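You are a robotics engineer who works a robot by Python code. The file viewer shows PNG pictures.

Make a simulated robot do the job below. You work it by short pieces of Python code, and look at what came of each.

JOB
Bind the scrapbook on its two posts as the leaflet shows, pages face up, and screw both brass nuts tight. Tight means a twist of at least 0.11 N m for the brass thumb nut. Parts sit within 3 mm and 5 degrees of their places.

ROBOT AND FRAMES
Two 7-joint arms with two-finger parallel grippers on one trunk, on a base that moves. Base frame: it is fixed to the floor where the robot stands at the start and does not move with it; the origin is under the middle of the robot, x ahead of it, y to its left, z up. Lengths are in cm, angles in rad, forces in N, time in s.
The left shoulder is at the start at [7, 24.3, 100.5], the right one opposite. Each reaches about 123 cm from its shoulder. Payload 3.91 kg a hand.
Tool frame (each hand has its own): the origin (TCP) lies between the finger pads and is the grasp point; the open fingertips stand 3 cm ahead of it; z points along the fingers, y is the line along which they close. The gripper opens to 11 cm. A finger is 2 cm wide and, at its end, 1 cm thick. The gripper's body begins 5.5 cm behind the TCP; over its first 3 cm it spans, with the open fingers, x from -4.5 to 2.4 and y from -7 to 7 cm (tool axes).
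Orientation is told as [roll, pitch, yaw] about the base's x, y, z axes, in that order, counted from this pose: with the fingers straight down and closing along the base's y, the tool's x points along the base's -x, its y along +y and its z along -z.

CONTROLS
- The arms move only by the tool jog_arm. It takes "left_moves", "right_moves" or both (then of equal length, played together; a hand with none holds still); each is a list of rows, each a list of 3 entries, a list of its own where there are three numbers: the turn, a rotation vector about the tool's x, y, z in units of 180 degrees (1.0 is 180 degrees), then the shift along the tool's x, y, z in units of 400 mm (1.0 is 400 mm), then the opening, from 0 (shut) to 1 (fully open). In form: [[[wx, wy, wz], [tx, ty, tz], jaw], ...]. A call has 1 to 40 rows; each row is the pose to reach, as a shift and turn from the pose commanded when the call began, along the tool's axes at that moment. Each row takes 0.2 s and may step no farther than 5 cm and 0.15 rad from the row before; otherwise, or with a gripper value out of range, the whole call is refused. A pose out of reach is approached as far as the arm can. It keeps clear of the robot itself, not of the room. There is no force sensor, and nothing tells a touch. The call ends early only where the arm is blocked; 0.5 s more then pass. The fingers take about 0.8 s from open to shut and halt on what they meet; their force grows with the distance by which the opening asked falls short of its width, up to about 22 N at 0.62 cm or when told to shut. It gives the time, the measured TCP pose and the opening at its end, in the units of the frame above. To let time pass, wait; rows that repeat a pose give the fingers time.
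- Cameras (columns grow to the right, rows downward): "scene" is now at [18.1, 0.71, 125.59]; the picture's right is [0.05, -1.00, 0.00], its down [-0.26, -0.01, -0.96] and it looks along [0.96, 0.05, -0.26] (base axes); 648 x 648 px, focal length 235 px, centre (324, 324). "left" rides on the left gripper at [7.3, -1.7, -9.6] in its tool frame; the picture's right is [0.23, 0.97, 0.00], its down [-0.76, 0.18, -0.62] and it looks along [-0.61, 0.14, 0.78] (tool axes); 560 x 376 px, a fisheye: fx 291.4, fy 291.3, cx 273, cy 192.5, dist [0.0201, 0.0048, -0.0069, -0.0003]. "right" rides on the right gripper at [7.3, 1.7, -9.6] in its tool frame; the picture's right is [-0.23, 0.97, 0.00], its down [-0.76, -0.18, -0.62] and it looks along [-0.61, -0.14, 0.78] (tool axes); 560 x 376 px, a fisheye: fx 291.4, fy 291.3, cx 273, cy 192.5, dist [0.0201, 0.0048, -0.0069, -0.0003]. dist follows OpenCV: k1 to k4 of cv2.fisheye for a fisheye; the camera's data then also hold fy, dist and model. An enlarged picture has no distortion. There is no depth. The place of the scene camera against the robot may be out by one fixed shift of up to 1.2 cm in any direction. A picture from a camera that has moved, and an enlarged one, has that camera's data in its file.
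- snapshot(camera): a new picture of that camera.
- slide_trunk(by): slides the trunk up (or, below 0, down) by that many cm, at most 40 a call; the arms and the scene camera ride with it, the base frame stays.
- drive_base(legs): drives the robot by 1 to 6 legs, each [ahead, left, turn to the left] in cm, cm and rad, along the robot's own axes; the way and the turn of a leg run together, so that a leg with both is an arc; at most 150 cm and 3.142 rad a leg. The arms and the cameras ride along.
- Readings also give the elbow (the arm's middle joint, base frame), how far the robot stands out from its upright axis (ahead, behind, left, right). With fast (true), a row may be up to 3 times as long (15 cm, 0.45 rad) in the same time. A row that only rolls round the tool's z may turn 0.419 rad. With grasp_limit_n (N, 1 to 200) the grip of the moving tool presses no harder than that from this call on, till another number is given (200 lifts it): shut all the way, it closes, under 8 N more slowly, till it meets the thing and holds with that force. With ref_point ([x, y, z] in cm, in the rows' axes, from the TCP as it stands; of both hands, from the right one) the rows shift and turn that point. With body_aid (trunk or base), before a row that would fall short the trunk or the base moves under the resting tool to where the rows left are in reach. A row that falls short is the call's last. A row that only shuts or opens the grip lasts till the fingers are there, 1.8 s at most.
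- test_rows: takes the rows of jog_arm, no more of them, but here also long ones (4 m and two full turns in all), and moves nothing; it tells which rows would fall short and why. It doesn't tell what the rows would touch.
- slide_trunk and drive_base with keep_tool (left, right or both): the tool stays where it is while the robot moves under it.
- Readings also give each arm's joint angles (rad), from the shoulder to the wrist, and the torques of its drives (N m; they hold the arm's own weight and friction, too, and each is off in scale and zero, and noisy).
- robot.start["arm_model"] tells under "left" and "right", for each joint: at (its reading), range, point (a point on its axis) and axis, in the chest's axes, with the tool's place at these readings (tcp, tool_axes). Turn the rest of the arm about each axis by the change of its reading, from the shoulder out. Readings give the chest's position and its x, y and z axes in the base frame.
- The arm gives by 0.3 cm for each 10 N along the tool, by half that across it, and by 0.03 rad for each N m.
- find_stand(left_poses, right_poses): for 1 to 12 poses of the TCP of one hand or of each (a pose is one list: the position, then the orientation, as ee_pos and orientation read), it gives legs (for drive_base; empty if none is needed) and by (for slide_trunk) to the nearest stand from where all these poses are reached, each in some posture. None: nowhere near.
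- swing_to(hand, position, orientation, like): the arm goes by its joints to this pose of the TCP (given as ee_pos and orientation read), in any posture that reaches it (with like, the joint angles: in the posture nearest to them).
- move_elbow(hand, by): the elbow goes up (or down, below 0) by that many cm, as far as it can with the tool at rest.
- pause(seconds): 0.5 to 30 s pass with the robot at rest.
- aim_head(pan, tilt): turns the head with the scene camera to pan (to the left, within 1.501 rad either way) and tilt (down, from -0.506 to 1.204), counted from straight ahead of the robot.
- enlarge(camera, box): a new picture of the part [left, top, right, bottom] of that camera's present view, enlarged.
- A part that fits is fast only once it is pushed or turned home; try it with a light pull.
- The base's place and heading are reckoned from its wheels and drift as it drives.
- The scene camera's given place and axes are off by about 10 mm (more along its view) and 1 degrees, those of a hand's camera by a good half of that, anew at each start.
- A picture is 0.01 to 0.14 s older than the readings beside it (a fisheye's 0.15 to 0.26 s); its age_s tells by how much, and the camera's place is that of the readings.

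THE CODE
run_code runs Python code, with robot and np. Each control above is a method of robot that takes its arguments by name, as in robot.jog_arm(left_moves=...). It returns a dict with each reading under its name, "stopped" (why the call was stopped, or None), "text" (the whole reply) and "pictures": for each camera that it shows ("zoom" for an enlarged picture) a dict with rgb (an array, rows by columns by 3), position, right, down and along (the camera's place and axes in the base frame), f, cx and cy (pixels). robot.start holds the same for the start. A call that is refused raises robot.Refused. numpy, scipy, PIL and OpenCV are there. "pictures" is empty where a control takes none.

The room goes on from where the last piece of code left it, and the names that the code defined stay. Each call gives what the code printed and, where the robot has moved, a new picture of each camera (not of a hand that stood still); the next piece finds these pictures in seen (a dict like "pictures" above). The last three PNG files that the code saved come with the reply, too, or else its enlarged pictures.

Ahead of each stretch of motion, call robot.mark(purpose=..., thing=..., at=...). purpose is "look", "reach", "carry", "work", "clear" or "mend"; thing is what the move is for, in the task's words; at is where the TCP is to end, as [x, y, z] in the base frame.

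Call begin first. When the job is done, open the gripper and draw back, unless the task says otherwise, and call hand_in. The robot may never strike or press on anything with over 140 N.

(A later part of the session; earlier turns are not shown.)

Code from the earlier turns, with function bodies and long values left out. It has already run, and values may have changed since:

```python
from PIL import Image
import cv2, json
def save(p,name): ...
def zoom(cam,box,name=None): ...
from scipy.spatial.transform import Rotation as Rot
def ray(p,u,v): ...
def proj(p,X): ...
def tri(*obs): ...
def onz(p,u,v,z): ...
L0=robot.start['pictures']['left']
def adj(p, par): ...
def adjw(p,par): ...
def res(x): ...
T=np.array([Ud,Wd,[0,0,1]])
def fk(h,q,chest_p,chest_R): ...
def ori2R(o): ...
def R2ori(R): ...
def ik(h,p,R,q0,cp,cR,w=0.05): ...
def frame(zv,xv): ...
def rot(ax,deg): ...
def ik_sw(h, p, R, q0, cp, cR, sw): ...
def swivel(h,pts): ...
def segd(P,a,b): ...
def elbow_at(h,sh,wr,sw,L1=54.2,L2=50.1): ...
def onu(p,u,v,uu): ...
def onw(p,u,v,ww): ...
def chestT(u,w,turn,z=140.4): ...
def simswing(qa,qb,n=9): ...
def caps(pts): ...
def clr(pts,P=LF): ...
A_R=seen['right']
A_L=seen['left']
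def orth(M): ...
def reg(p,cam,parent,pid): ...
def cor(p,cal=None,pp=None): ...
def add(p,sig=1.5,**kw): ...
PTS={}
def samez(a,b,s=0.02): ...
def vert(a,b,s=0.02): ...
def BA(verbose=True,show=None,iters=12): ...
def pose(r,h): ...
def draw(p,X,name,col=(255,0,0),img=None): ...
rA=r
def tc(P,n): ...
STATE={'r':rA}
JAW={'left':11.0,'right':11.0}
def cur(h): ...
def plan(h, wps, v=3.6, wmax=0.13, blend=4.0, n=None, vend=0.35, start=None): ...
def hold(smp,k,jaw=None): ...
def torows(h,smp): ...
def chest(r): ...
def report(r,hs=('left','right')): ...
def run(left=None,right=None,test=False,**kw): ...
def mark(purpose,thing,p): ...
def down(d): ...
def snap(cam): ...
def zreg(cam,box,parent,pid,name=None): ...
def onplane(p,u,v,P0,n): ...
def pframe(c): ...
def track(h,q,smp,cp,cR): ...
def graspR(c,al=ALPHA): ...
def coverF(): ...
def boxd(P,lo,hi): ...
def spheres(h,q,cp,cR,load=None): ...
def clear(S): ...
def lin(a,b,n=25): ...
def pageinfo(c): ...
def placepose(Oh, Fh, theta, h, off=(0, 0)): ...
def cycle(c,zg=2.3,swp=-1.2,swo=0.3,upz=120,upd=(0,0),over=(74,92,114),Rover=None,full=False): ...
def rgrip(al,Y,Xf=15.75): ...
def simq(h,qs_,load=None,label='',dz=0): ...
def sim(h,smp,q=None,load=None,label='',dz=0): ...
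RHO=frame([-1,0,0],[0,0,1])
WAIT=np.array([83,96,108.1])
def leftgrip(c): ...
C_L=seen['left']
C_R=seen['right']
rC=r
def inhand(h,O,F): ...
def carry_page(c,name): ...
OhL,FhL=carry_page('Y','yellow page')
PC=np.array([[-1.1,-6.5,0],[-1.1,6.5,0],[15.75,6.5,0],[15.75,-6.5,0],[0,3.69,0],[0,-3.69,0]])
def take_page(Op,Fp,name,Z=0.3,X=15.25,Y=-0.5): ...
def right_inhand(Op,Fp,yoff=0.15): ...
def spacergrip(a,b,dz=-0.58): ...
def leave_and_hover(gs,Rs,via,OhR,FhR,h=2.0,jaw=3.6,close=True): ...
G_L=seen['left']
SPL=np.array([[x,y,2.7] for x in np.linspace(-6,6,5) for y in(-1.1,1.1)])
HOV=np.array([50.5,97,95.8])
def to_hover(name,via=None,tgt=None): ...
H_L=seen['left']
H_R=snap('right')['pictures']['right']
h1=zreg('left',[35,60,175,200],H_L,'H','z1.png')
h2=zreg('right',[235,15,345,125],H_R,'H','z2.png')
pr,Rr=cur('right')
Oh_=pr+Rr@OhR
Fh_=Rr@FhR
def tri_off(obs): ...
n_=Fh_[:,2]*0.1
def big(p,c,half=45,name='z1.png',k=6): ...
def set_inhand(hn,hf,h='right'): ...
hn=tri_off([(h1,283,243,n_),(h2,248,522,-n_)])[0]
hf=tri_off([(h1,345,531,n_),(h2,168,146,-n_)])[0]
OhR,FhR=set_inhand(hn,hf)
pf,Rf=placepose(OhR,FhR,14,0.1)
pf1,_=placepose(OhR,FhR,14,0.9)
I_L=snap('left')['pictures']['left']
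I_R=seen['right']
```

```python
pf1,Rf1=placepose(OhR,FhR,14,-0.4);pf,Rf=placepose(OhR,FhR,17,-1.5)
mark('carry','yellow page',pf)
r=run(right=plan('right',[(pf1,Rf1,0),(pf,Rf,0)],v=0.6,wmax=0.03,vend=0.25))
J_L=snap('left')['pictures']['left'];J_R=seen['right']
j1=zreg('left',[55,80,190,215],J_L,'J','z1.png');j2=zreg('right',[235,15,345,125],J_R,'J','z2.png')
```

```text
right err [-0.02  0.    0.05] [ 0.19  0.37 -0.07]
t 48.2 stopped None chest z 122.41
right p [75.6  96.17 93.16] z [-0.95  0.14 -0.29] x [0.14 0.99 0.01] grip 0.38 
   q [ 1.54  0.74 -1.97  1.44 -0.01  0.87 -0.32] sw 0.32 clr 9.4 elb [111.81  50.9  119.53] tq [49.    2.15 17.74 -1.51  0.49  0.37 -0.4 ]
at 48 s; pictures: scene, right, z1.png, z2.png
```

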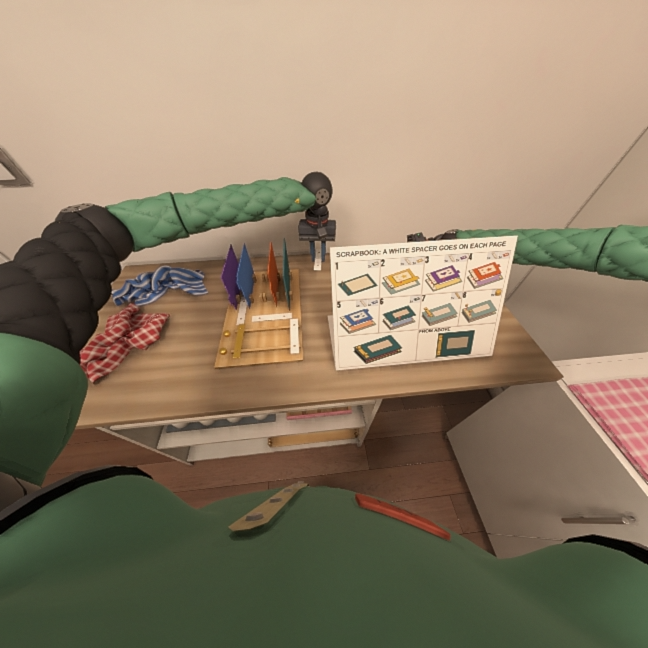

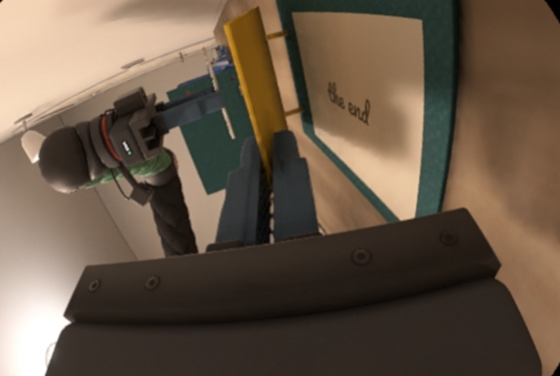

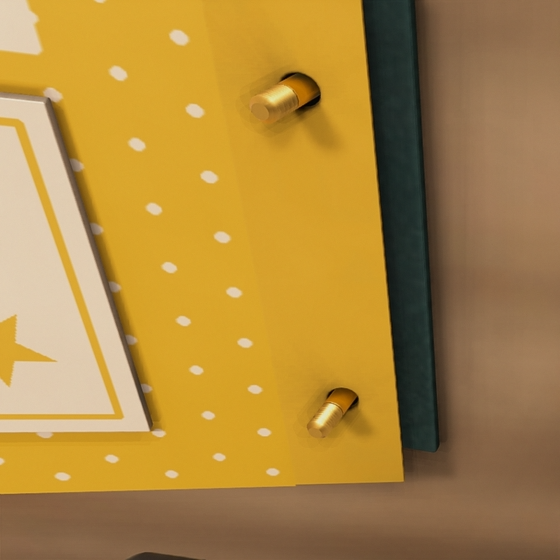

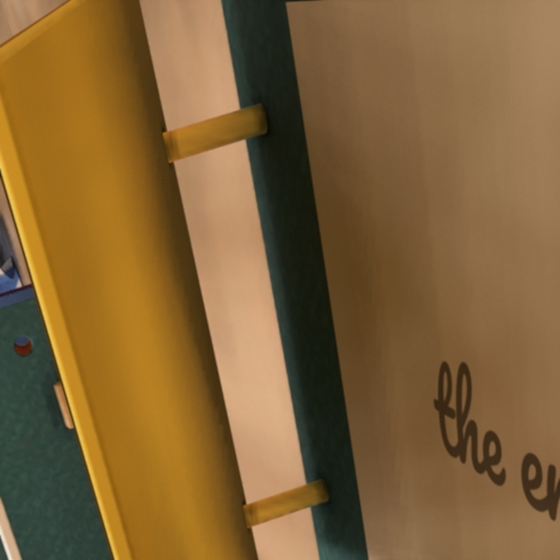

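```python
k1=zreg('left',[255,47,348,140],J_L,'J','z1.png');k2=zreg('left',[220,172,313,265],J_L,'J','z2.png')
def fit_hole(p,c,rad,nr=48,out=None,img=None,lo=0.6,hi=1.5):
    # edge points along rays from c; robust ellipse fit
    from scipy.ndimage import map_coordinates,gaussian_filter
    im=gaussian_filter(p['rgb'].astype(float),(0.9,0.9,0));pts=[];rx,ry=(rad,rad) if np.isscalar(rad) else rad
    for a in np.linspace(0,2*np.pi,nr,endpoint=False):
        t=np.linspace(lo,hi,60);x=c[0]+rx*t*np.cos(a);y=c[1]+ry*t*np.sin(a)
        v=np.array([map_coordinates(im[...,k],[y,x],order=1) for k in range(3)]).T;bg=v[-6:].mean(0)
        d=np.linalg.norm(v-bg,axis=1);th=max(0.5*min(d.max(),60),8);ii=np.nonzero(d>th)[0]
        if len(ii) and ii[-1]<54: pts.append((x[ii[-1]],y[ii[-1]]))
    pts=np.array(pts,np.float32)
    for it in range(3):
        (cx,cy),(w,h),an=cv2.fitEllipse(pts);a=np.radians(an);q=(pts-[cx,cy])@np.array([[np.cos(a),-np.sin(a)],[np.sin(a),np.cos(a)]]);e=np.abs(np.hypot(q[:,0]/(w/2),q[:,1]/(h/2))-1)
        pts=pts[e<max(2.2*np.median(e),0.02)]
    if img is not None: cv2.ellipse(img,((cx,cy),(w,h),an),(255,0,0),1)
    return np.array([cx,cy]),(w,h),len(pts)
```

```text
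at 48 s; pictures: z1.png, z2.png
```

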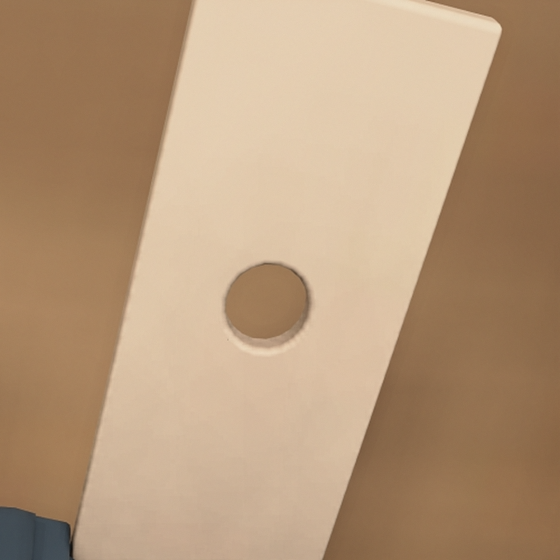

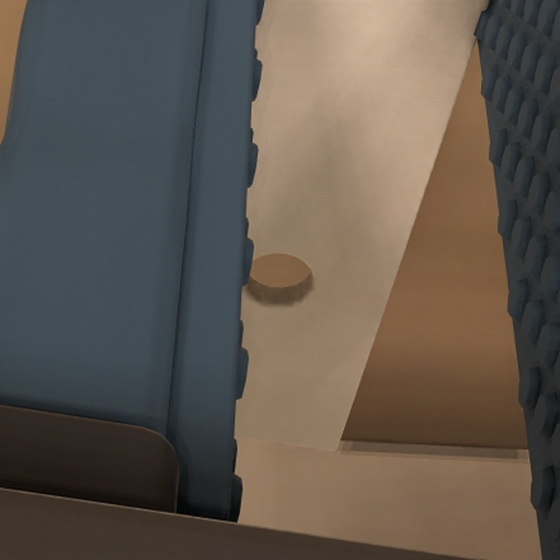

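```python
def strip_inhand(pn,uvn,pf_,uvf,D=7.38):
    p,R=cur('left')
    def f(z0): return [R.T@(onplane(cor(q),*uv,p+R[:,2]*z0,R[:,2])-p) for q,uv in((pn,uvn),(pf_,uvf))]
    from scipy.optimize import brentq
    z0=brentq(lambda z0:np.linalg.norm(np.subtract(*f(z0)))-D,0,6);return f(z0)
SH=strip_inhand(k1,(266.5,300.5),k2,(279,270.5));print(SH)
def strippose(SH,h):
    # tool pose (fingers down) with the strip's mid-plane h above the post tips
    d=SH[1]-SH[0];a=np.arctan2(d[1],-d[0]);R=down(coverF()[:,1])@Rot.from_rotvec([0,0,a]).as_matrix()
    return (PTS['poNt']+PTS['poFt'])/2+[0,0,h]-R@((SH[0]+SH[1])/2),R
def release_page(ztop,left_to=None,nextR=None):
    p,R=cur('right');X=coverF()[:,0];s=-R[2,2];c=np.sqrt(1-s*s)
    y=min((p[2]-3*s-ztop-0.5)/c-1,(p[2]-ztop-0.5)/c-1.6,5.5);print('opening',2*y)
    sR=[(p,R,1.2),(p,R,2*y)];JAW['right']=2*y
    sR+=plan('right',[(p+X*5.2,R,2*y)],v=1.8,vend=1.5)
    sR+=plan('right',[(p+X*7+[0,0,4],R,2*y),(WAIT,RHO,3.0)] if nextR is None else nextR,start=sR[-1][:2],v=3.4,blend=2)
    return sR
ps,Rs=strippose(SH,1.3);print(ps,Rs)
sR=release_page(86.55);p0,R0=cur('left')
sL=[(p0,R0,0)]*9+plan('left',[(ps+[-2,0,1.2],Rs,0),(ps,Rs,0)],v=2.2)
sim('right',sR);sim('left',sL,load=SPL);print(len(sL),len(sR))
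```

```text
[array([ 3.42, -0.01,  2.44]), array([-3.96,  0.04,  2.44])]
[61.34 98.38 93.8 ] [[-0.15 -0.99  0.  ]
 [-0.99  0.15  0.  ]
 [ 0.    0.   -1.  ]]
opening 8.962584231883163
 right 23 [leaf,wall,shelf,rack,table] [ 5.06  6.85 12.65 31.81  2.1 ]   sw -0.04 lim 0.59 q [ 1.35  0.8  -1.47  1.32 -0.1   1.26 -1.68]
 left 17 [leaf,wall,shelf,rack,table] [14.56  7.54 72.7   2.9   4.4 ] load [24.71  6.92 84.92  8.13  5.2 ] sw -0.09 lim 0.44 q [ 1.41  0.41 -1.51  1.47 -1.72  1.55 -2.03]
17 23
at 48 s; pictures: none, as the robot has not moved
```

```python
mark('clear','yellow page',WAIT)
r=run(sL,sR)
K_L=seen['left'];k1=zreg('left',[215,60,385,250],K_L,'K','z1.png')
```

```text
left err [ 0.13 -0.07 -0.13] [0.02 0.11 0.29]
right err [-0.02  0.02 -0.03] [-0.17 -0.14  0.54]
t 54.5 stopped None chest z 122.08
left p [61.46 98.31 93.67] z [-0.  0. -1.] x [-0.14 -0.99 -0.  ] grip 2.1 
   q [ 1.43  0.42 -1.51  1.5  -1.71  1.55 -2.01] sw -0.08 clr 20.2 elb [ 14.67  79.55 115.01] tq [39.72 -4.61 25.11 -4.29  0.07 -0.4   0.04]
right p [ 82.98  96.02 108.07] z [-1.   -0.01 -0.  ] x [-0.  0.  1.] grip 3.05 
   q [ 1.36  0.81 -1.48  1.35 -0.11  1.25 -1.67] sw -0.04 clr 14.3 elb [114.22  47.08 113.9 ] tq [48.68  5.49 19.19  1.37  0.76  0.09 -0.33]
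at 54 s; pictures: scene, right, left, z1.png
```

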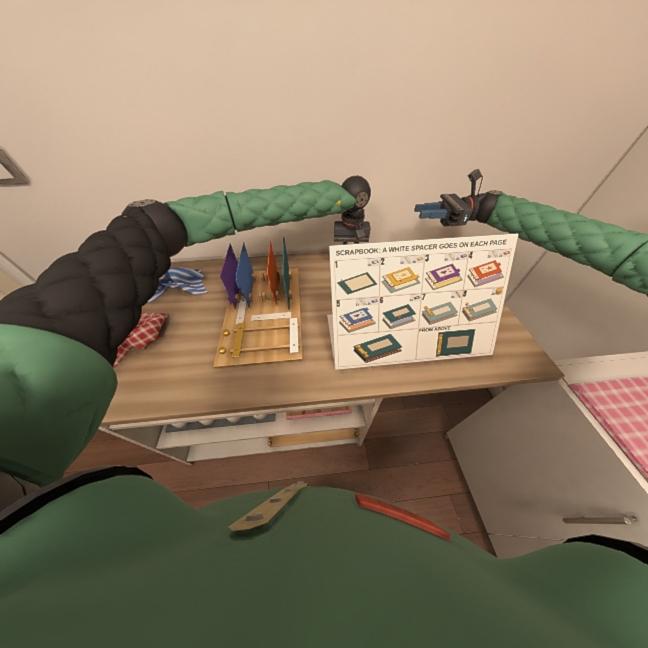

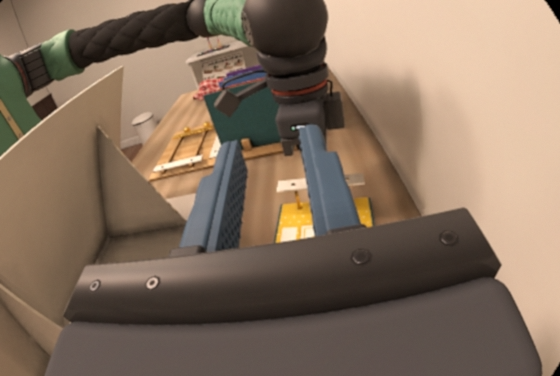

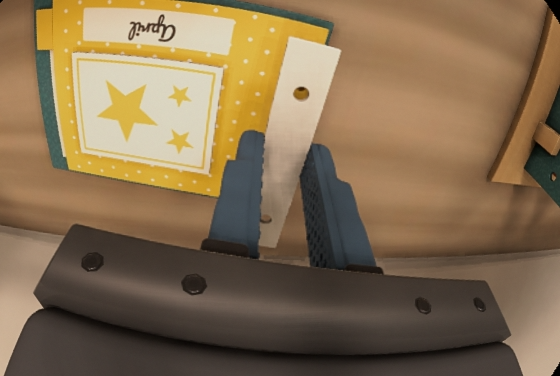

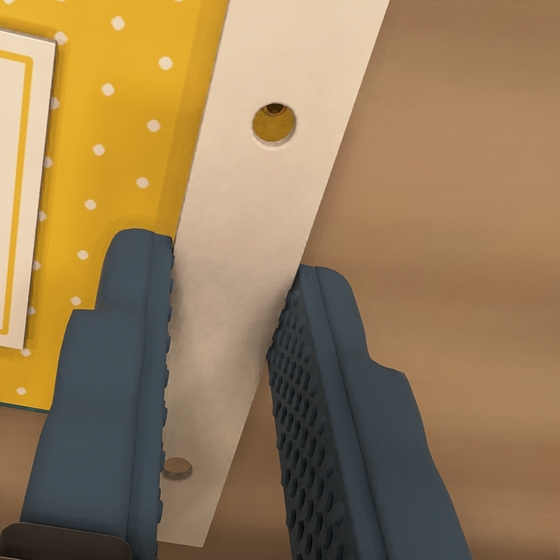

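```python
K_R=seen['right']
KEY=['cvNL','cvFL','cvNR','cvFR','poNt','poFt']
def overlay(cam,box,parent,pid,name,extra=None):
    p=zreg(cam,box,parent,pid);X=np.array([PTS[k] for k in KEY]);im=draw(p,X,None)
    if extra is not None: draw(p,extra,None,(0,0,255),im)
    Image.fromarray(im).save(name);return p
k1=overlay('left',[265,10,365,110],K_L,'K','z1.png');k2=overlay('right',[270,160,380,270],K_R,'K','z2.png');k3=overlay('left',[20,0,200,190],K_L,'K','z3.png')
```

```text
at 54 s; pictures: z1.png, z2.png, z3.png
```

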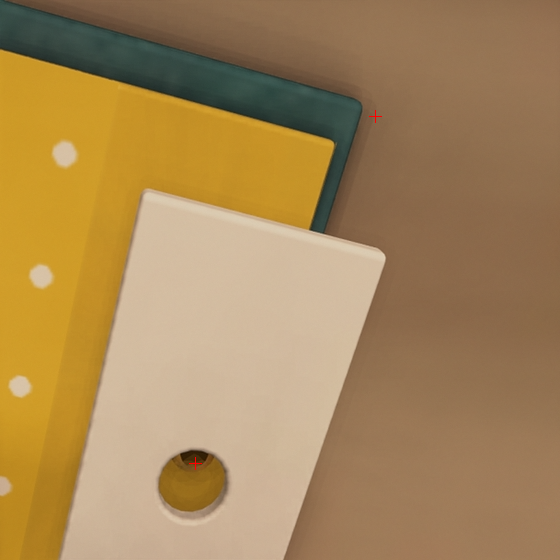

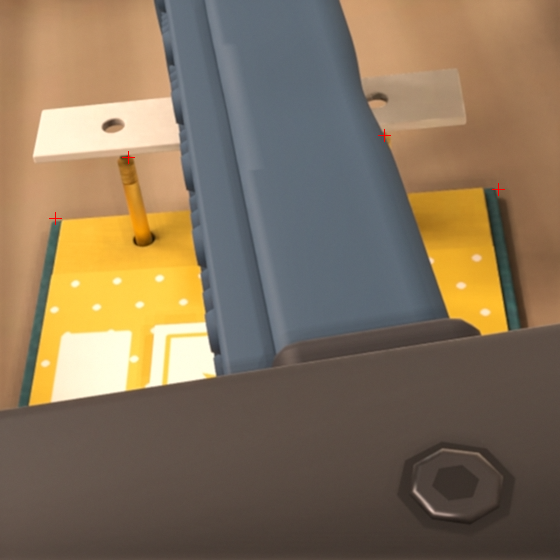

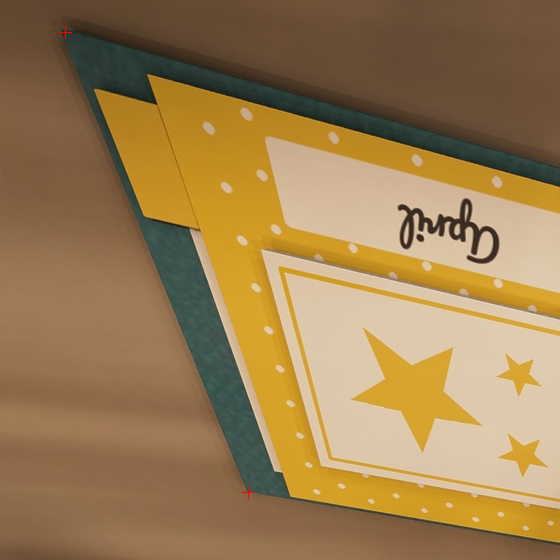

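```python
pl,Rl=cur('left');hn,hf=pl+Rl@SH[0],pl+Rl@SH[1];print('holes by kinematics',hn,hf)
print('holes by right cam',onz(cor(k2),112.5,125,hn[2]+0.15),onz(cor(k2),376,99,hf[2]+0.15))
print('tip by right',onz(cor(k2),125,158,PTS['poNt'][2]),'tip by left',onz(cor(k1),194,452,PTS['poNt'][2]),'tri',tri((cor(k2),125,158),(cor(k1),194,452)),PTS['poNt'])
print('hole tri',tri_off([(k2,112.5,125,np.array([0,0,0.15])),(k1,192.5,480,np.zeros(3))]))
```

```text
holes by kinematics [60.98 94.93 91.23] [ 61.98 102.24  91.23]
holes by right cam [60.93 94.78 91.38] [ 61.89 102.18  91.38]
tip by right [60.89 94.92 90.06] tip by left [60.87 94.88 90.06] tri (array([60.86, 94.9 , 90.03]), array([0.01, 0.01])) [60.85 95.   90.06]
hole tri (array([61.  , 94.78, 91.27]), array([0.01, 0.01]))
at 54 s; pictures: none, as the robot has not moved
```

```python
def campose(p): return T@np.array(p['position'],float),orth(T@np.array([p['right'],p['down'],p['along']]).T)
def mount(r,h,pic):
    p,R=pose(r,h);c,M=campose(pic);return R.T@(c-p),R.T@M
for r_,h,pic in[(robot.start,'left',L0),(rA,'left',A_L),(rC,'left',C_L),(STATE['r'],'left',K_L),(STATE['r'],'left',snap('left')['pictures']['left']),(robot.start,'right',R0_) if 0 else (robot.start,'right',robot.start['pictures']['right']),(rA,'right',A_R),(rC,'right',C_R),(STATE['r'],'right',K_R)]:
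    m=mount(r_,h,pic);print(h,m[0].round(3),np.degrees(Rot.from_matrix(m[1]).as_rotvec()).round(3))
print(k1['position'],campose(K_L)[0],k2['position'],campose(K_R)[0])
print(Rl.T@(onplane(cor(k1),192.5,480,pl+Rl[:,2]*2.44,Rl[:,2])-pl),SH[0])
k4=zreg('left',[255,47,348,140],K_L,'K','z1.png');print(Rl.T@(onplane(cor(k4),266.5,300.5,pl+Rl[:,2]*2.44,Rl[:,2])-pl))
```

```text
left [ 7.34 -1.89 -9.37] [-32.6  -25.97  73.84]
left [ 7.56 -1.68 -9.56] [-32.66 -25.84  73.77]
left [ 7.49 -1.83 -9.58] [-32.42 -25.86  73.81]
left [ 10.16   9.13 -11.81] [-32.45 -25.8   73.9 ]
left [ 7.57 -1.61 -9.63] [-32.45 -25.9   73.86]
right [ 7.29  1.75 -9.59] [-27.57 -34.56  98.93]
right [ 7.23  1.84 -9.69] [-27.46 -34.62  98.86]
right [ 7.2   1.84 -9.65] [-27.4  -34.49  98.73]
right [ 7.35  1.66 -9.55] [-27.48 -34.48  98.78]
[ 62.    90.59 103.3 ] [ 51.01  89.54 105.5 ] [ 92.5   97.79 115.44] [ 92.5   97.79 115.44]
[ 3.56 -0.04  2.44] [ 3.42 -0.01  2.44]
[ 3.55 -0.04  2.44]
at 54 s; pictures: z1.png
```

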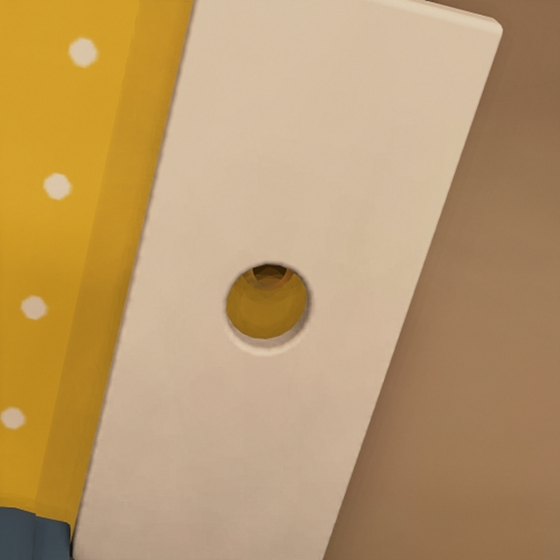

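```python
h1['M']=campose(I_L)[1]
MOUNT={'left':mount(rA,'left',A_L),'right':mount(rA,'right',A_R)}
BA(show=['po','cv','w','p','br'])
PIC={};TP={};NID=[0]
def look(h):
    p=robot.snapshot(camera=h)['pictures'][h];PIC[h]=p;NID[0]+=1;p['id']=NID[0]
    if h!='scene':
        c,M=campose(p);R=M@MOUNT[h][1].T;TP[h]=(c-R@MOUNT[h][0],R)
    return p
def cur(h): return TP[h]
def Z(h,box,name=None): return zreg(h,box,PIC[h],PIC[h]['id'],name)
def run(left=None,right=None,test=False,**kw):
    n=max(len(left or []),len(right or []));a={}
    for h,s_ in(('left',left),('right',right)):
        if s_: a[h+'_moves']=torows(h,hold(s_,n-len(s_)))
    if test:
        r=robot.test_rows(**a);print(n,'rows:',r['text']);return r
    r=robot.jog_arm(**a,**kw);STATE['r']=r
    for h in('left','right','scene'): look(h)
    for h,s_ in(('left',left),('right',right)):
        if s_: JAW[h]=s_[-1][2];print(h,'cam-pose',cur(h)[0],'err',cur(h)[0]-s_[-1][0],np.degrees(Rot.from_matrix(cur(h)[1]@s_[-1][1].T).as_rotvec()))
    if r['stopped']: print(r['text'])
    report(r,[h for h,s_ in(('left',left),('right',right)) if s_]);return r
for h in('left','right','scene'): look(h)
k1=Z('left',[265,10,365,110]);k2=Z('right',[270,160,380,270])
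tip=tri((cor(k2),125,158),(cor(k1),194,452));hol=tri_off([(k2,112.5,125,np.array([0,0,0.15])),(k1,192.5,480,np.zeros(3))]);print(tip,hol,cur('left')[0])
p0,R0=cur('left');d=np.array([-0.11,0.08,0]);zt_=PTS['poNb'][2]+0.2+0.2+3
tg=np.r_[(p0+d)[:2],zt_];mark('carry','white spacer',tg)
r=run(left=plan('left',[(p0+d+[0,0,-0.5],R0,0),(tg,R0,0)],v=0.9,vend=0.3,blend=0.3))
k1=Z('left',[215,60,385,250],'z1.png');k2=Z('right',[270,160,380,270],'z2.png')
```

```text
chi2 134.9 dof 191 it 6
scene [-0.83 -1.06 -0.7 ] [-0.06  1.02 -0.01] sd [0.19 0.16 0.13] [0.24 0.29 0.17]
left [ 0.53 -0.2   0.01] [-0.52  0.19  0.22] sd [0.12 0.11 0.08] [0.04 0.05 0.07]
right [ 0.07  0.16 -0.19] [-0.12  0.19 -0.66] sd [0.06 0.06 0.07] [0.04 0.04 0.08]
brf [26.5  73.15 88.12] [0.09 0.06 0.07]
brn [26.6  65.77 88.13] [0.06 0.06 0.07]
cvFL [ 60.97 105.62  86.48] [0.05 0.05 0.06]
cvFR [ 79.84 102.88  86.51] [0.09 0.11 0.06]
cvNL [58.92 92.04 86.51] [0.05 0.04 0.05]
cvNR [77.87 89.34 86.51] [0.09 0.1  0.06]
pBf [27.2  98.84 99.9 ] [0.06 0.07 0.06]
pGf [ 39.94  99.16 100.71] [0.06 0.06 0.06]
pGn [ 40.1   80.09 100.7 ] [0.07 0.06 0.06]
pOf [35.58 98.97 99.89] [0.05 0.06 0.06]
pOn [35.83 82.08 99.89] [0.08 0.09 0.07]
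pPf [23.02 98.81 99.89] [0.06 0.07 0.06]
pPn [23.28 81.99 99.89] [0.09 0.08 0.07]
pYf [31.37 98.93 99.89] [0.06 0.06 0.06]
pYn [31.6 82.  99.9] [0.07 0.07 0.06]
poFb [ 61.88 102.3   86.56] [0.05 0.04 0.05]
poFt [ 61.88 102.29  90.06] [0.05 0.04 0.05]
poNb [60.84 95.   86.55] [0.05 0.04 0.05]
poNt [60.84 94.98 90.06] [0.05 0.04 0.05]
w1f [31.16 73.13 88.13] [0.06 0.06 0.07]
w1n [31.38 65.76 88.13] [0.06 0.06 0.07]
w2f [41.68 73.31 88.13] [0.06 0.05 0.06]
w2n [41.76 65.94 88.14] [0.06 0.06 0.06]
w3l [31.21 77.67 87.25] [0.06 0.08 0.07]
w3r [38.59 77.81 87.25] [0.06 0.06 0.07]
w4f [25.48 85.4  87.24] [0.06 0.06 0.08]
w4n [25.6  78.03 87.24] [0.08 0.07 0.08]
  outlier cvNL ('left', 'B') [-2.48  5.1 ]
(array([60.87, 94.92, 90.04]), array([0.01, 0.01])) (array([61.  , 94.8 , 91.29]), array([0.01, 0.01])) [61.43 98.3  93.73]
left cam-pose [61.39 98.52 89.98] err [0.06 0.15 0.03] [-0.03  0.06  0.03]
t 55.9 stopped None chest z 122.08
left p [61.25 98.42 90.04] z [ 0.  0. -1.] x [-0.14 -0.99  0.  ] grip 2.1 
   q [ 1.39  0.42 -1.53  1.48 -1.74  1.51 -2.02] sw -0.08 clr 20.3 elb [ 14.77  79.28 113.17] tq [40.61 -2.89 25.52 -3.58 -0.14 -0.41  0.3 ]
at 56 s; pictures: scene, left, z1.png, z2.png
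```

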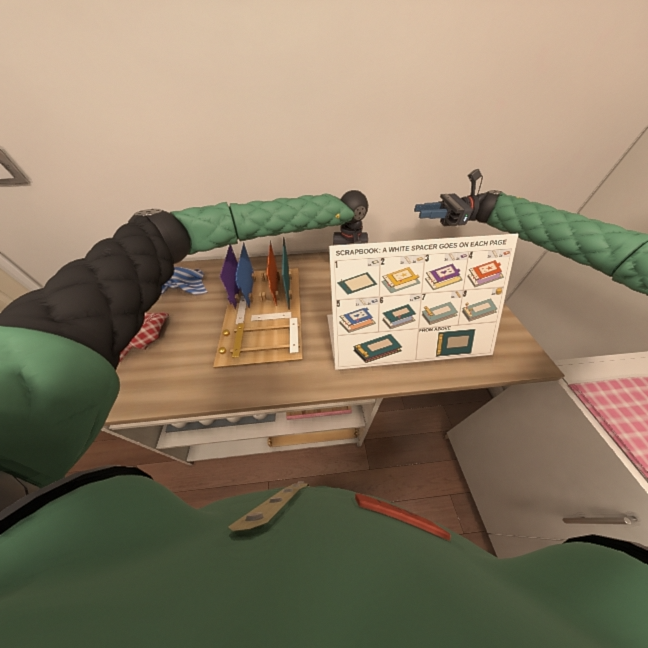

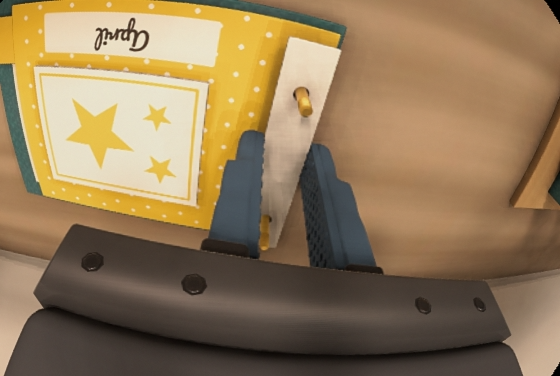

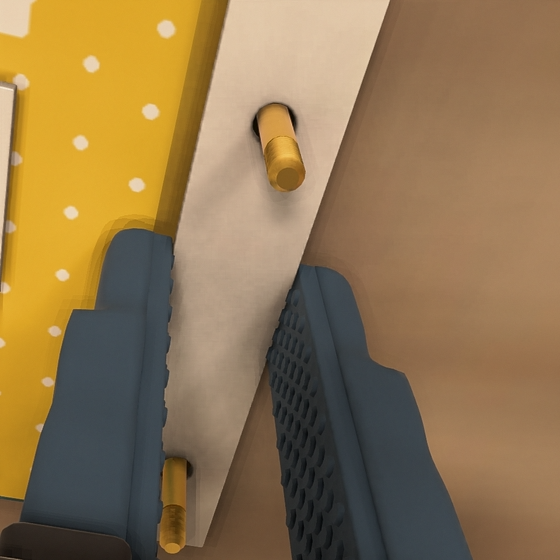

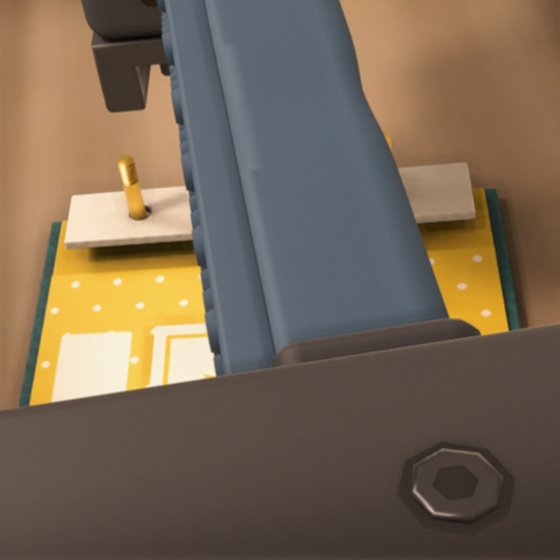

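```python
def go_page(c,name,jaw0=3.2):
    gL,RL=leftgrip(c);p0,R0=cur('left');JAW['left']=jaw0
    sL=[(p0,R0,jaw0)]+plan('left',[(np.r_[p0[:2],99],R0,jaw0),([53,95,107],RL,2.6),(np.r_[gL[:2],107.5],RL,2.2),(gL,RL,2.0)],blend=4,v=4)
    sL=hold(sL,1,jaw=0.0);sim('left',sL);mark('reach',name,gL);return run(left=sL)
r=go_page('P','purple page')
k2=Z('right',[270,160,380,270],'z2.png')
```

```text
left 20 [leaf,wall,shelf,rack,table] [11.87  7.39 71.8  -1.5   0.58]   sw -0.05 lim 0.32 q [ 1.43  1.13 -1.44  1.96 -1.62  1.6  -2.09]
left cam-pose [ 23.01  90.66 101.11] err [-0.14  0.25 -0.17] [-0.   -0.5  -0.37]
t 61.5 stopped None chest z 122.4
left p [ 22.88  90.47 101.17] z [ 0.01  0.   -1.  ] x [ 0.01 -1.   -0.  ] grip 0.12 
   q [ 1.42  1.13 -1.41  1.98 -1.63  1.6  -2.08] sw -0.06 clr 34.5 elb [-18.75  61.52 119.01] tq [24.56  0.87 24.63 -6.6  -0.24  0.26  0.25]
at 62 s; pictures: scene, right, left, z2.png
```

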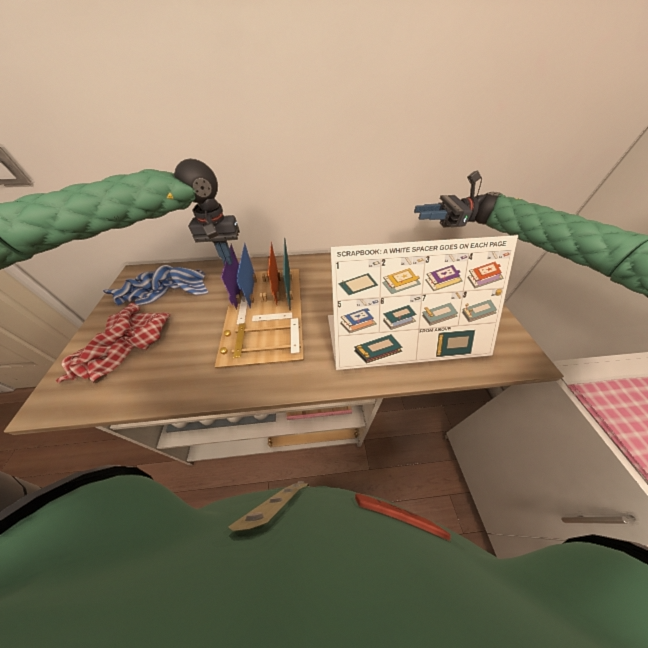

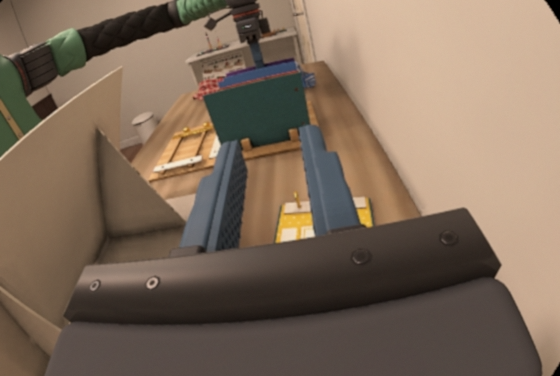

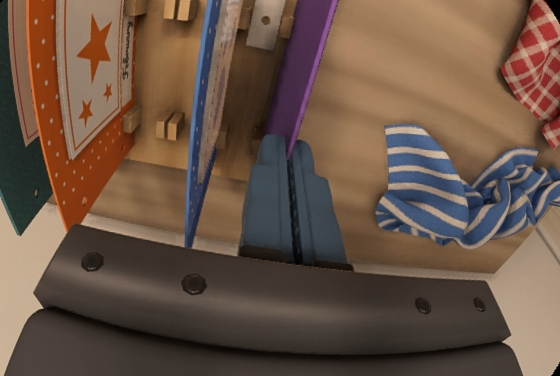

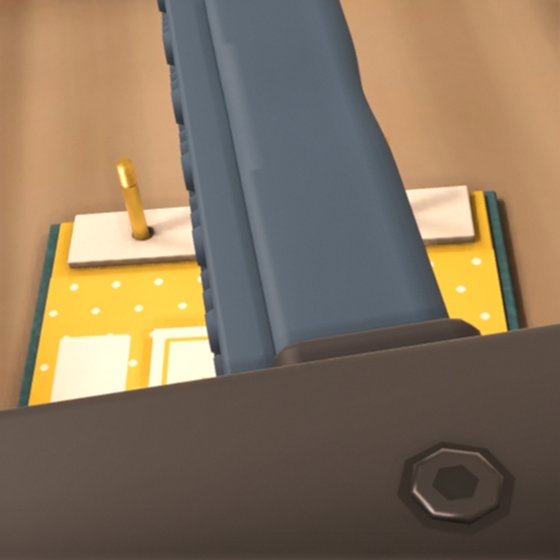

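```python
def carry_page(c,name):
    O,F,Xf=pageinfo(c);OhL,FhL=inhand('left',O,F);p,R=cur('left')
    X=FhL[:,0].copy();X[1]=0;X/=np.linalg.norm(X);Zp=np.array([0,1.,0]);FhL=np.array([X,np.cross(Zp,X),Zp]).T;OhL[1]=0
    Ft=np.array([[1,0,0],[0,0,1],[0,-1,0.]]).T;Rt=Ft@FhL.T
    tgt=np.array([75.45-Xf,96,108.9])-Rt@OhL
    wps=[(np.r_[p[:2],tgt[2]+0.6],R,0),(tgt,Rt,0)] if c!='G' else [(p+[0,0,9],R,0),(tgt,Rt,0)]
    smp=plan('left',wps,blend=2.0 if c!='G' else 3,v=3.6);load=np.array([OhL+FhL@[x,y,0] for x in np.linspace(-1.2,16.9,7) for y in np.linspace(-6.5,6.5,5)])
    sim('left',smp,load=load);mark('carry',name,tgt);r=run(left=smp);return OhL,FhL
def show_handover(PCx=None):
    pl,Rl=cur('left');Op=pl+Rl@OhL;Fp=Rl@FhL;PCx=PC if PCx is None else PCx
    e1=Z('scene',[325,160,445,280]);draw(e1,Op+PCx@Fp.T,'z1.png');e2=Z('right',[190,0,400,220]);draw(e2,Op+PCx@Fp.T,'z2.png');return Op,Fp,e1,e2
OhL,FhL=carry_page('P','purple page');Op,Fp,e1,e2=show_handover()
```

```text
left 20 [leaf,wall,shelf,rack,table] [16.74  8.32 60.72 -1.5  12.96] load [12.39 11.79 63.56  0.    2.23] sw -0.08 lim 0.20 q [ 1.65  0.32 -1.43  1.42 -1.52  1.74 -0.25]
left cam-pose [ 66.72  95.7  116.45] err [-0.02 -0.3  -0.18] [0.11 0.46 0.08]
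t 66.0 stopped None chest z 122.45
left p [ 66.98  95.86 116.55] z [-0.01  0.   -1.  ] x [ 1.    0.   -0.01] grip 0.1 
   q [ 1.66  0.33 -1.44  1.46 -1.51  1.75 -0.23] sw -0.07 clr 26.7 elb [ 19.78  80.26 127.81] tq [42.59 -4.33 26.53 -7.32 -0.13 -0.57  0.27]
at 66 s; pictures: scene, right, left, z1.png, z2.png
```

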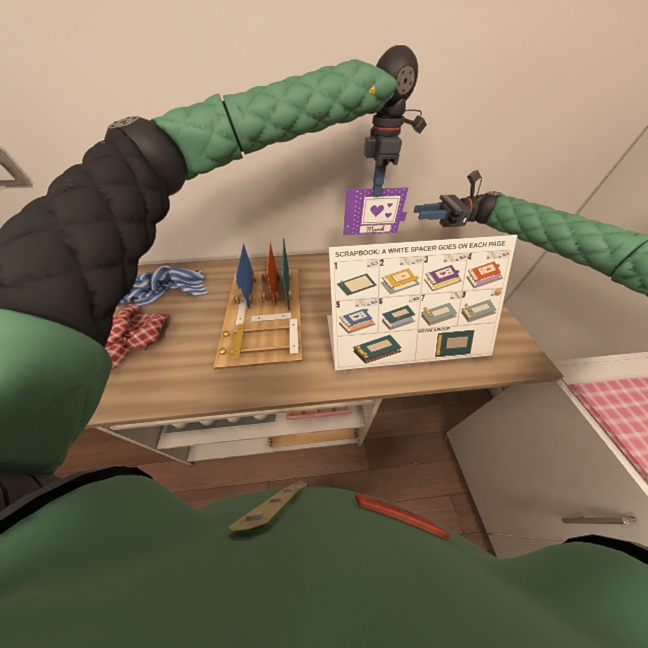

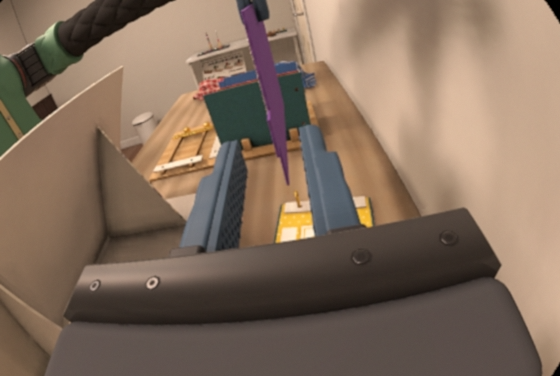

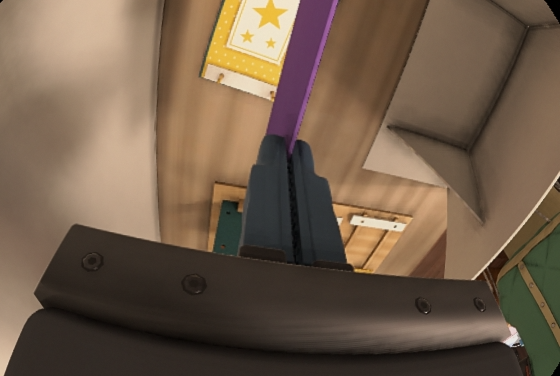

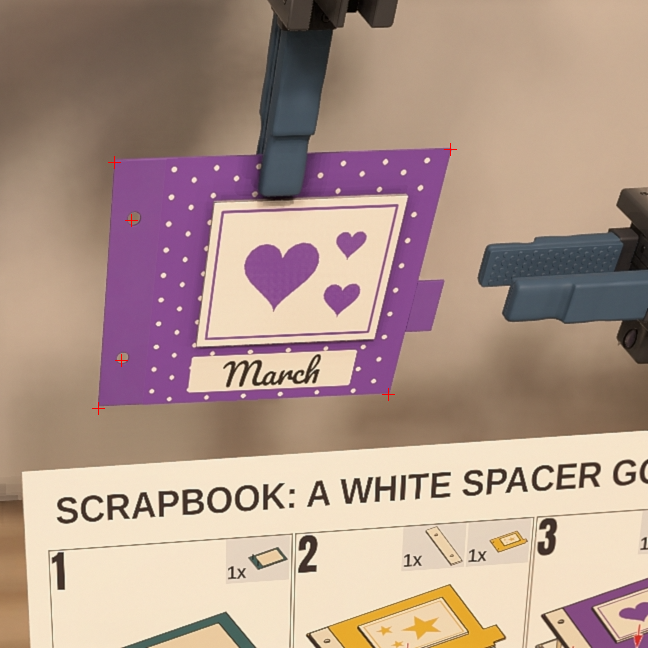

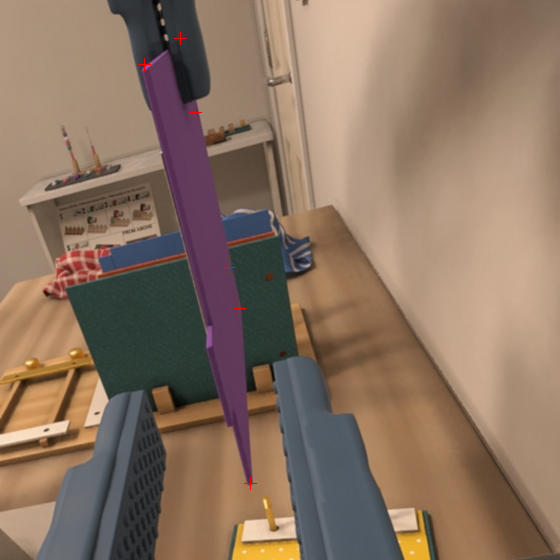

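```python
r=take_page(Op,Fp,'purple page',Z=0.17)
assert 0.25<r['right_grip_width']<0.55
pl,Rl=cur('left');Op=pl+Rl@OhL;Fp=Rl@FhL;OhR,FhR=right_inhand(Op,Fp,0.13);print(OhR,FhR)
gs,Rs=spacergrip('w2n','w2f',dz=-0.52);gs[1]+=0.15
sL,sR,pf=leave_and_hover(gs,Rs,lambda Rm:[([48,92,117],Rm,3),([40,75,108],Rs,3.6)],OhR,FhR,h=1.6)
```

```text
right cam-pose [ 74.71  95.65 108.12] err [-0.15  0.09 -0.03] [ 0.2   0.35 -0.03]
t 68.2 stopped None chest z 122.17
right p [ 74.83  95.71 108.1 ] z [-1.    0.    0.01] x [ 0.01 -0.    1.  ] grip 0.41 
   q [ 1.35  0.77 -1.48  1.44 -0.1   1.11 -1.68] sw -0.06 clr 9.5 elb [112.86  48.84 113.21] tq [48.22  5.08 19.6   0.63  0.65 -0.07 -0.43]
[ 0.51  0.13 15.14] [[ 0.  1.  0.]
 [ 0.  0. -1.]
 [-1.  0.  0.]]
 left 21 [leaf,wall,shelf,rack,table] [ 3.06  8.71 60.26  5.19  1.21]   sw -0.06 lim 0.18 q [ 1.29  0.88 -1.56  2.31 -1.84  1.54 -1.49]
 right 23 [leaf,wall,shelf,rack,table] [ 4.65  6.89 12.58 31.49  4.08] load [20.54  5.81 64.3  17.97  5.47] sw 0.33 lim 0.58 q [ 1.56  0.73 -1.99  1.43  0.06  0.9  -0.34]
at 68 s; pictures: scene, right
```

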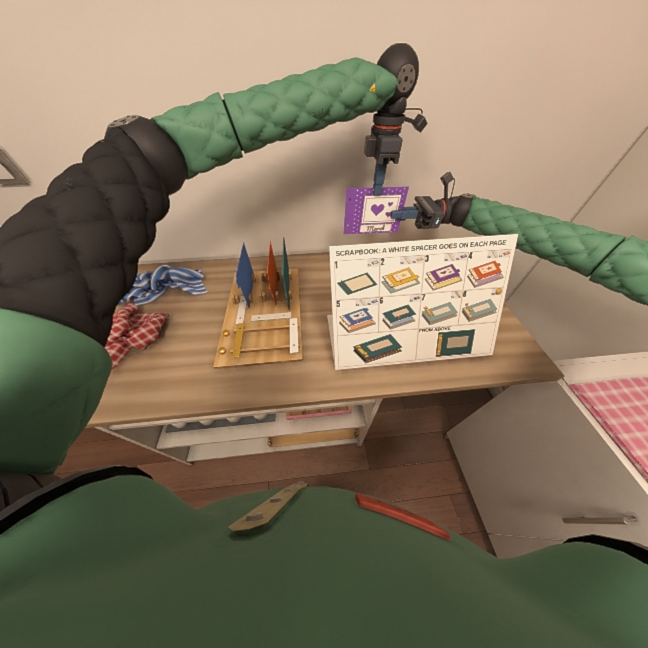

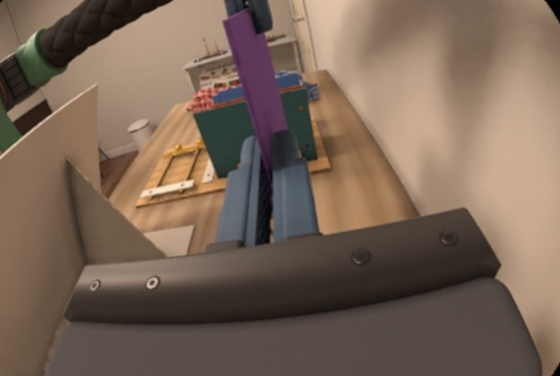

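```python
mark('carry','purple page',pf)
r=run(sL,sR)
assert 1.9<r['left_grip_width']<2.3
Rc=down(coverF()[:,1]);p0,R0=cur('left')
r=to_hover('white spacer',via=[(p0+[0,0,2.5],R0,0),([40,70,106.5],R0,0),([42,90,107],Rc,0),([HOV[0],HOV[1],106.5],Rc,0)])
def page_views():
    a=Z('left',[35,60,175,215],'z1.png');b=Z('right',[235,15,345,125],'z2.png');return a,b
h1,h2=page_views()
```

```text
left cam-pose [42.06 69.85 90.61] err [ 0.33  0.08 -0.01] [-0.25  0.08  0.32]
right cam-pose [75.97 96.21 95.68] err [0.18 0.19 0.23] [ 0.05 -0.45 -0.29]
t 74.4 stopped None chest z 122.26
left p [42.09 69.7  90.67] z [-0. -0. -1.] x [ 0.02 -1.    0.  ] grip 2.11 
   q [ 1.3   0.87 -1.56  2.32 -1.84  1.55 -1.46] sw -0.06 clr 10.6 elb [ -8.04  69.92 112.25] tq [24.85 -1.21 21.13 -3.69  0.06 -0.48  0.25]
right p [75.94 96.05 95.45] z [-0.96  0.14 -0.25] x [0.15 0.99 0.  ] grip 0.41 
   q [ 1.57  0.75 -1.99  1.45  0.05  0.9  -0.34] sw 0.33 clr 9.3 elb [112.08  50.31 120.77] tq [49.38  1.25 18.33 -2.02  0.62  0.39 -0.38]
 left 18 [leaf,wall,shelf,rack,table] [ 2.78  8.96 79.05  2.72  2.5 ] load [ 8.91  8.31 88.42  3.17  3.27] sw -0.09 lim 0.17 q [ 1.41  0.61 -1.49  1.64 -1.7   1.57 -2.05]
left cam-pose [50.99 96.97 95.74] err [ 0.49 -0.03 -0.06] [-0.06 -0.09 -0.09]
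t 78.6 stopped None chest z 122.09
left p [50.72 96.83 95.75] z [-0.  0. -1.] x [-0.14 -0.99 -0.  ] grip 2.11 
   q [ 1.42  0.62 -1.48  1.67 -1.7   1.57 -2.02] sw -0.09 clr 22.0 elb [  4.14  76.99 115.57] tq [37.49 -3.73 24.11 -5.7  -0.05 -0.41  0.12]
at 79 s; pictures: scene, right, left, z1.png, z2.png
```

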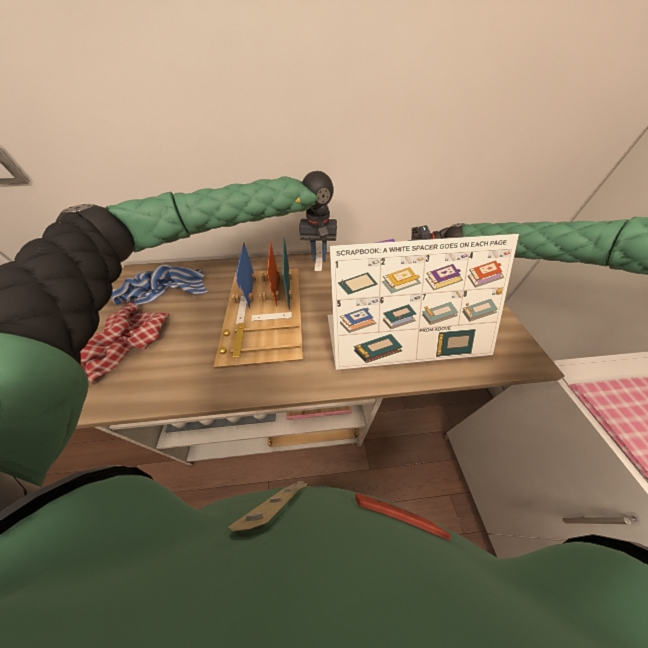

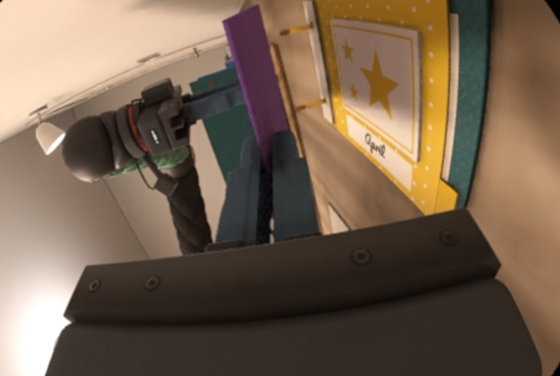

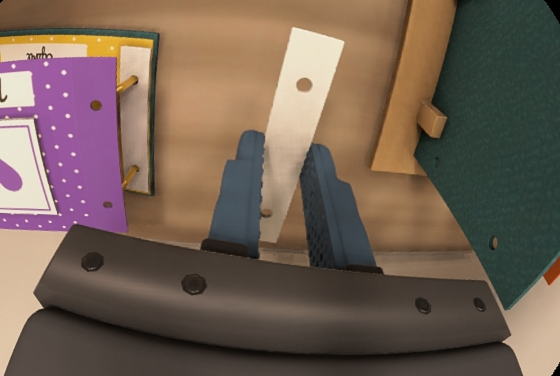

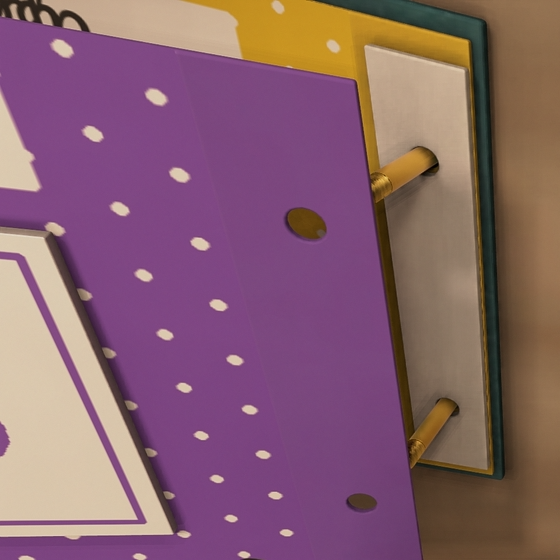

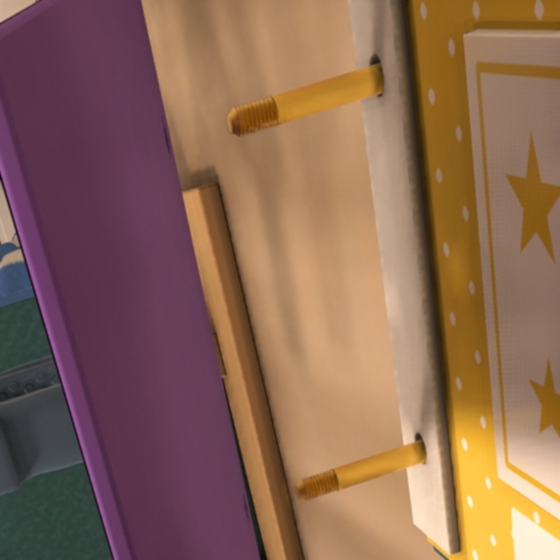

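```python
def measure(h1,h2,Lh,Rh,Lp,Rp,Rt,t=0.1):
    # Lh,Rh: holes near,far in left/right; Lp,Rp: a common point on each post axis; Rt: tips in right
    n_=(cur('right')[1]@FhR)[:,2]*t
    H=[tri_off([(h1,*Lh[i],np.zeros(3)),(h2,*Rh[i],-n_)]) for i in(0,1)];P=[tri((cor(h1),*Lp[i]),(cor(h2),*Rp[i])) for i in(0,1)]
    tips=[]
    for i in(0,1):
        o,d=ray(cor(h2),*Rt[i]);s=((P[i][0]-o)[:2]@d[:2])/(d[:2]@d[:2]);tips.append(o+s*d)
    pr,Rr=cur('right');O=pr+Rr@OhR;Y=(Rr@FhR)[:,1]
    for i,k in enumerate('NF'): print(k,'hole',*H[i],'pred',O+(2*i-1)*3.69*Y,'| post',*P[i],'tip',tips[i],'map',PTS['po'+k+'t'],'| off',(H[i][0]-P[i][0])[:2])
    print('spacing',np.linalg.norm(H[0][0]-H[1][0]),np.linalg.norm(P[0][0]-P[1][0]))
    return [x[0] for x in H],[np.r_[P[i][0][:2],(tips[0][2]+tips[1][2])/2] for i in(0,1)]
H,P=measure(h1,h2,[(306.5,223.5),(362,502)],[(247,508),(167,135)],[(426,160),(448,407)],[(420,449),(377,79)],[(297,489),(228,122)])
```

```text
N hole [61.45 95.16 91.48] [0.06 0.06] pred [61.05 95.18 91.64] | post [60.96 95.07 87.09] [0.07 0.07] tip [60.94 95.14 90.08] map [60.84 94.98 90.06] | off [0.49 0.09]
F hole [ 62.56 102.45  91.5 ] [0.03 0.03] pred [ 62.13 102.49  91.66] | post [ 62.07 102.33  87.12] [0.04 0.04] tip [ 62.07 102.4   90.13] map [ 61.88 102.29  90.06] | off [0.49 0.12]
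spacing 7.378852044295119 7.346212373077314
at 79 s; pictures: none, as the robot has not moved
```

```python
def setposts(P):
    for k,p in zip('NF',P): PTS['po'+k+'t']=p.copy();PTS['po'+k+'b']=p-[0,0,3.5]
MAPP=[PTS['poNt'].copy(),PTS['poFt'].copy()]
def to_tips(H,P,name,h=0.05):
    global OhR,FhR
    setposts(P);OhR,FhR=set_inhand(*H);pf,Rf=placepose(OhR,FhR,14,h);pf1,_=placepose(OhR,FhR,14,0.7)
    mark('carry',name,pf);run(right=plan('right',[(pf1,Rf,0),(pf,Rf,0)],v=0.8,vend=0.25))
    return Z('left',[55,80,190,215],'z1.png'),Z('right',[235,15,345,125],'z2.png')
i1,i2=to_tips(H,P,'purple page')
```

```text
right cam-pose [75.41 96.03 94.05] err [-0.1  -0.01 -0.06] [ 0.13  0.03 -0.03]
t 79.7 stopped None chest z 122.35
right p [75.42 95.94 94.12] z [-0.96  0.14 -0.24] x [0.15 0.99 0.  ] grip 0.41 
   q [ 1.56  0.74 -2.    1.45  0.08  0.89 -0.37] sw 0.34 clr 9.2 elb [111.86  50.81 120.22] tq [48.71  1.66 18.21 -2.59  0.48  0.37 -0.47]
at 80 s; pictures: scene, right, z1.png, z2.png
```

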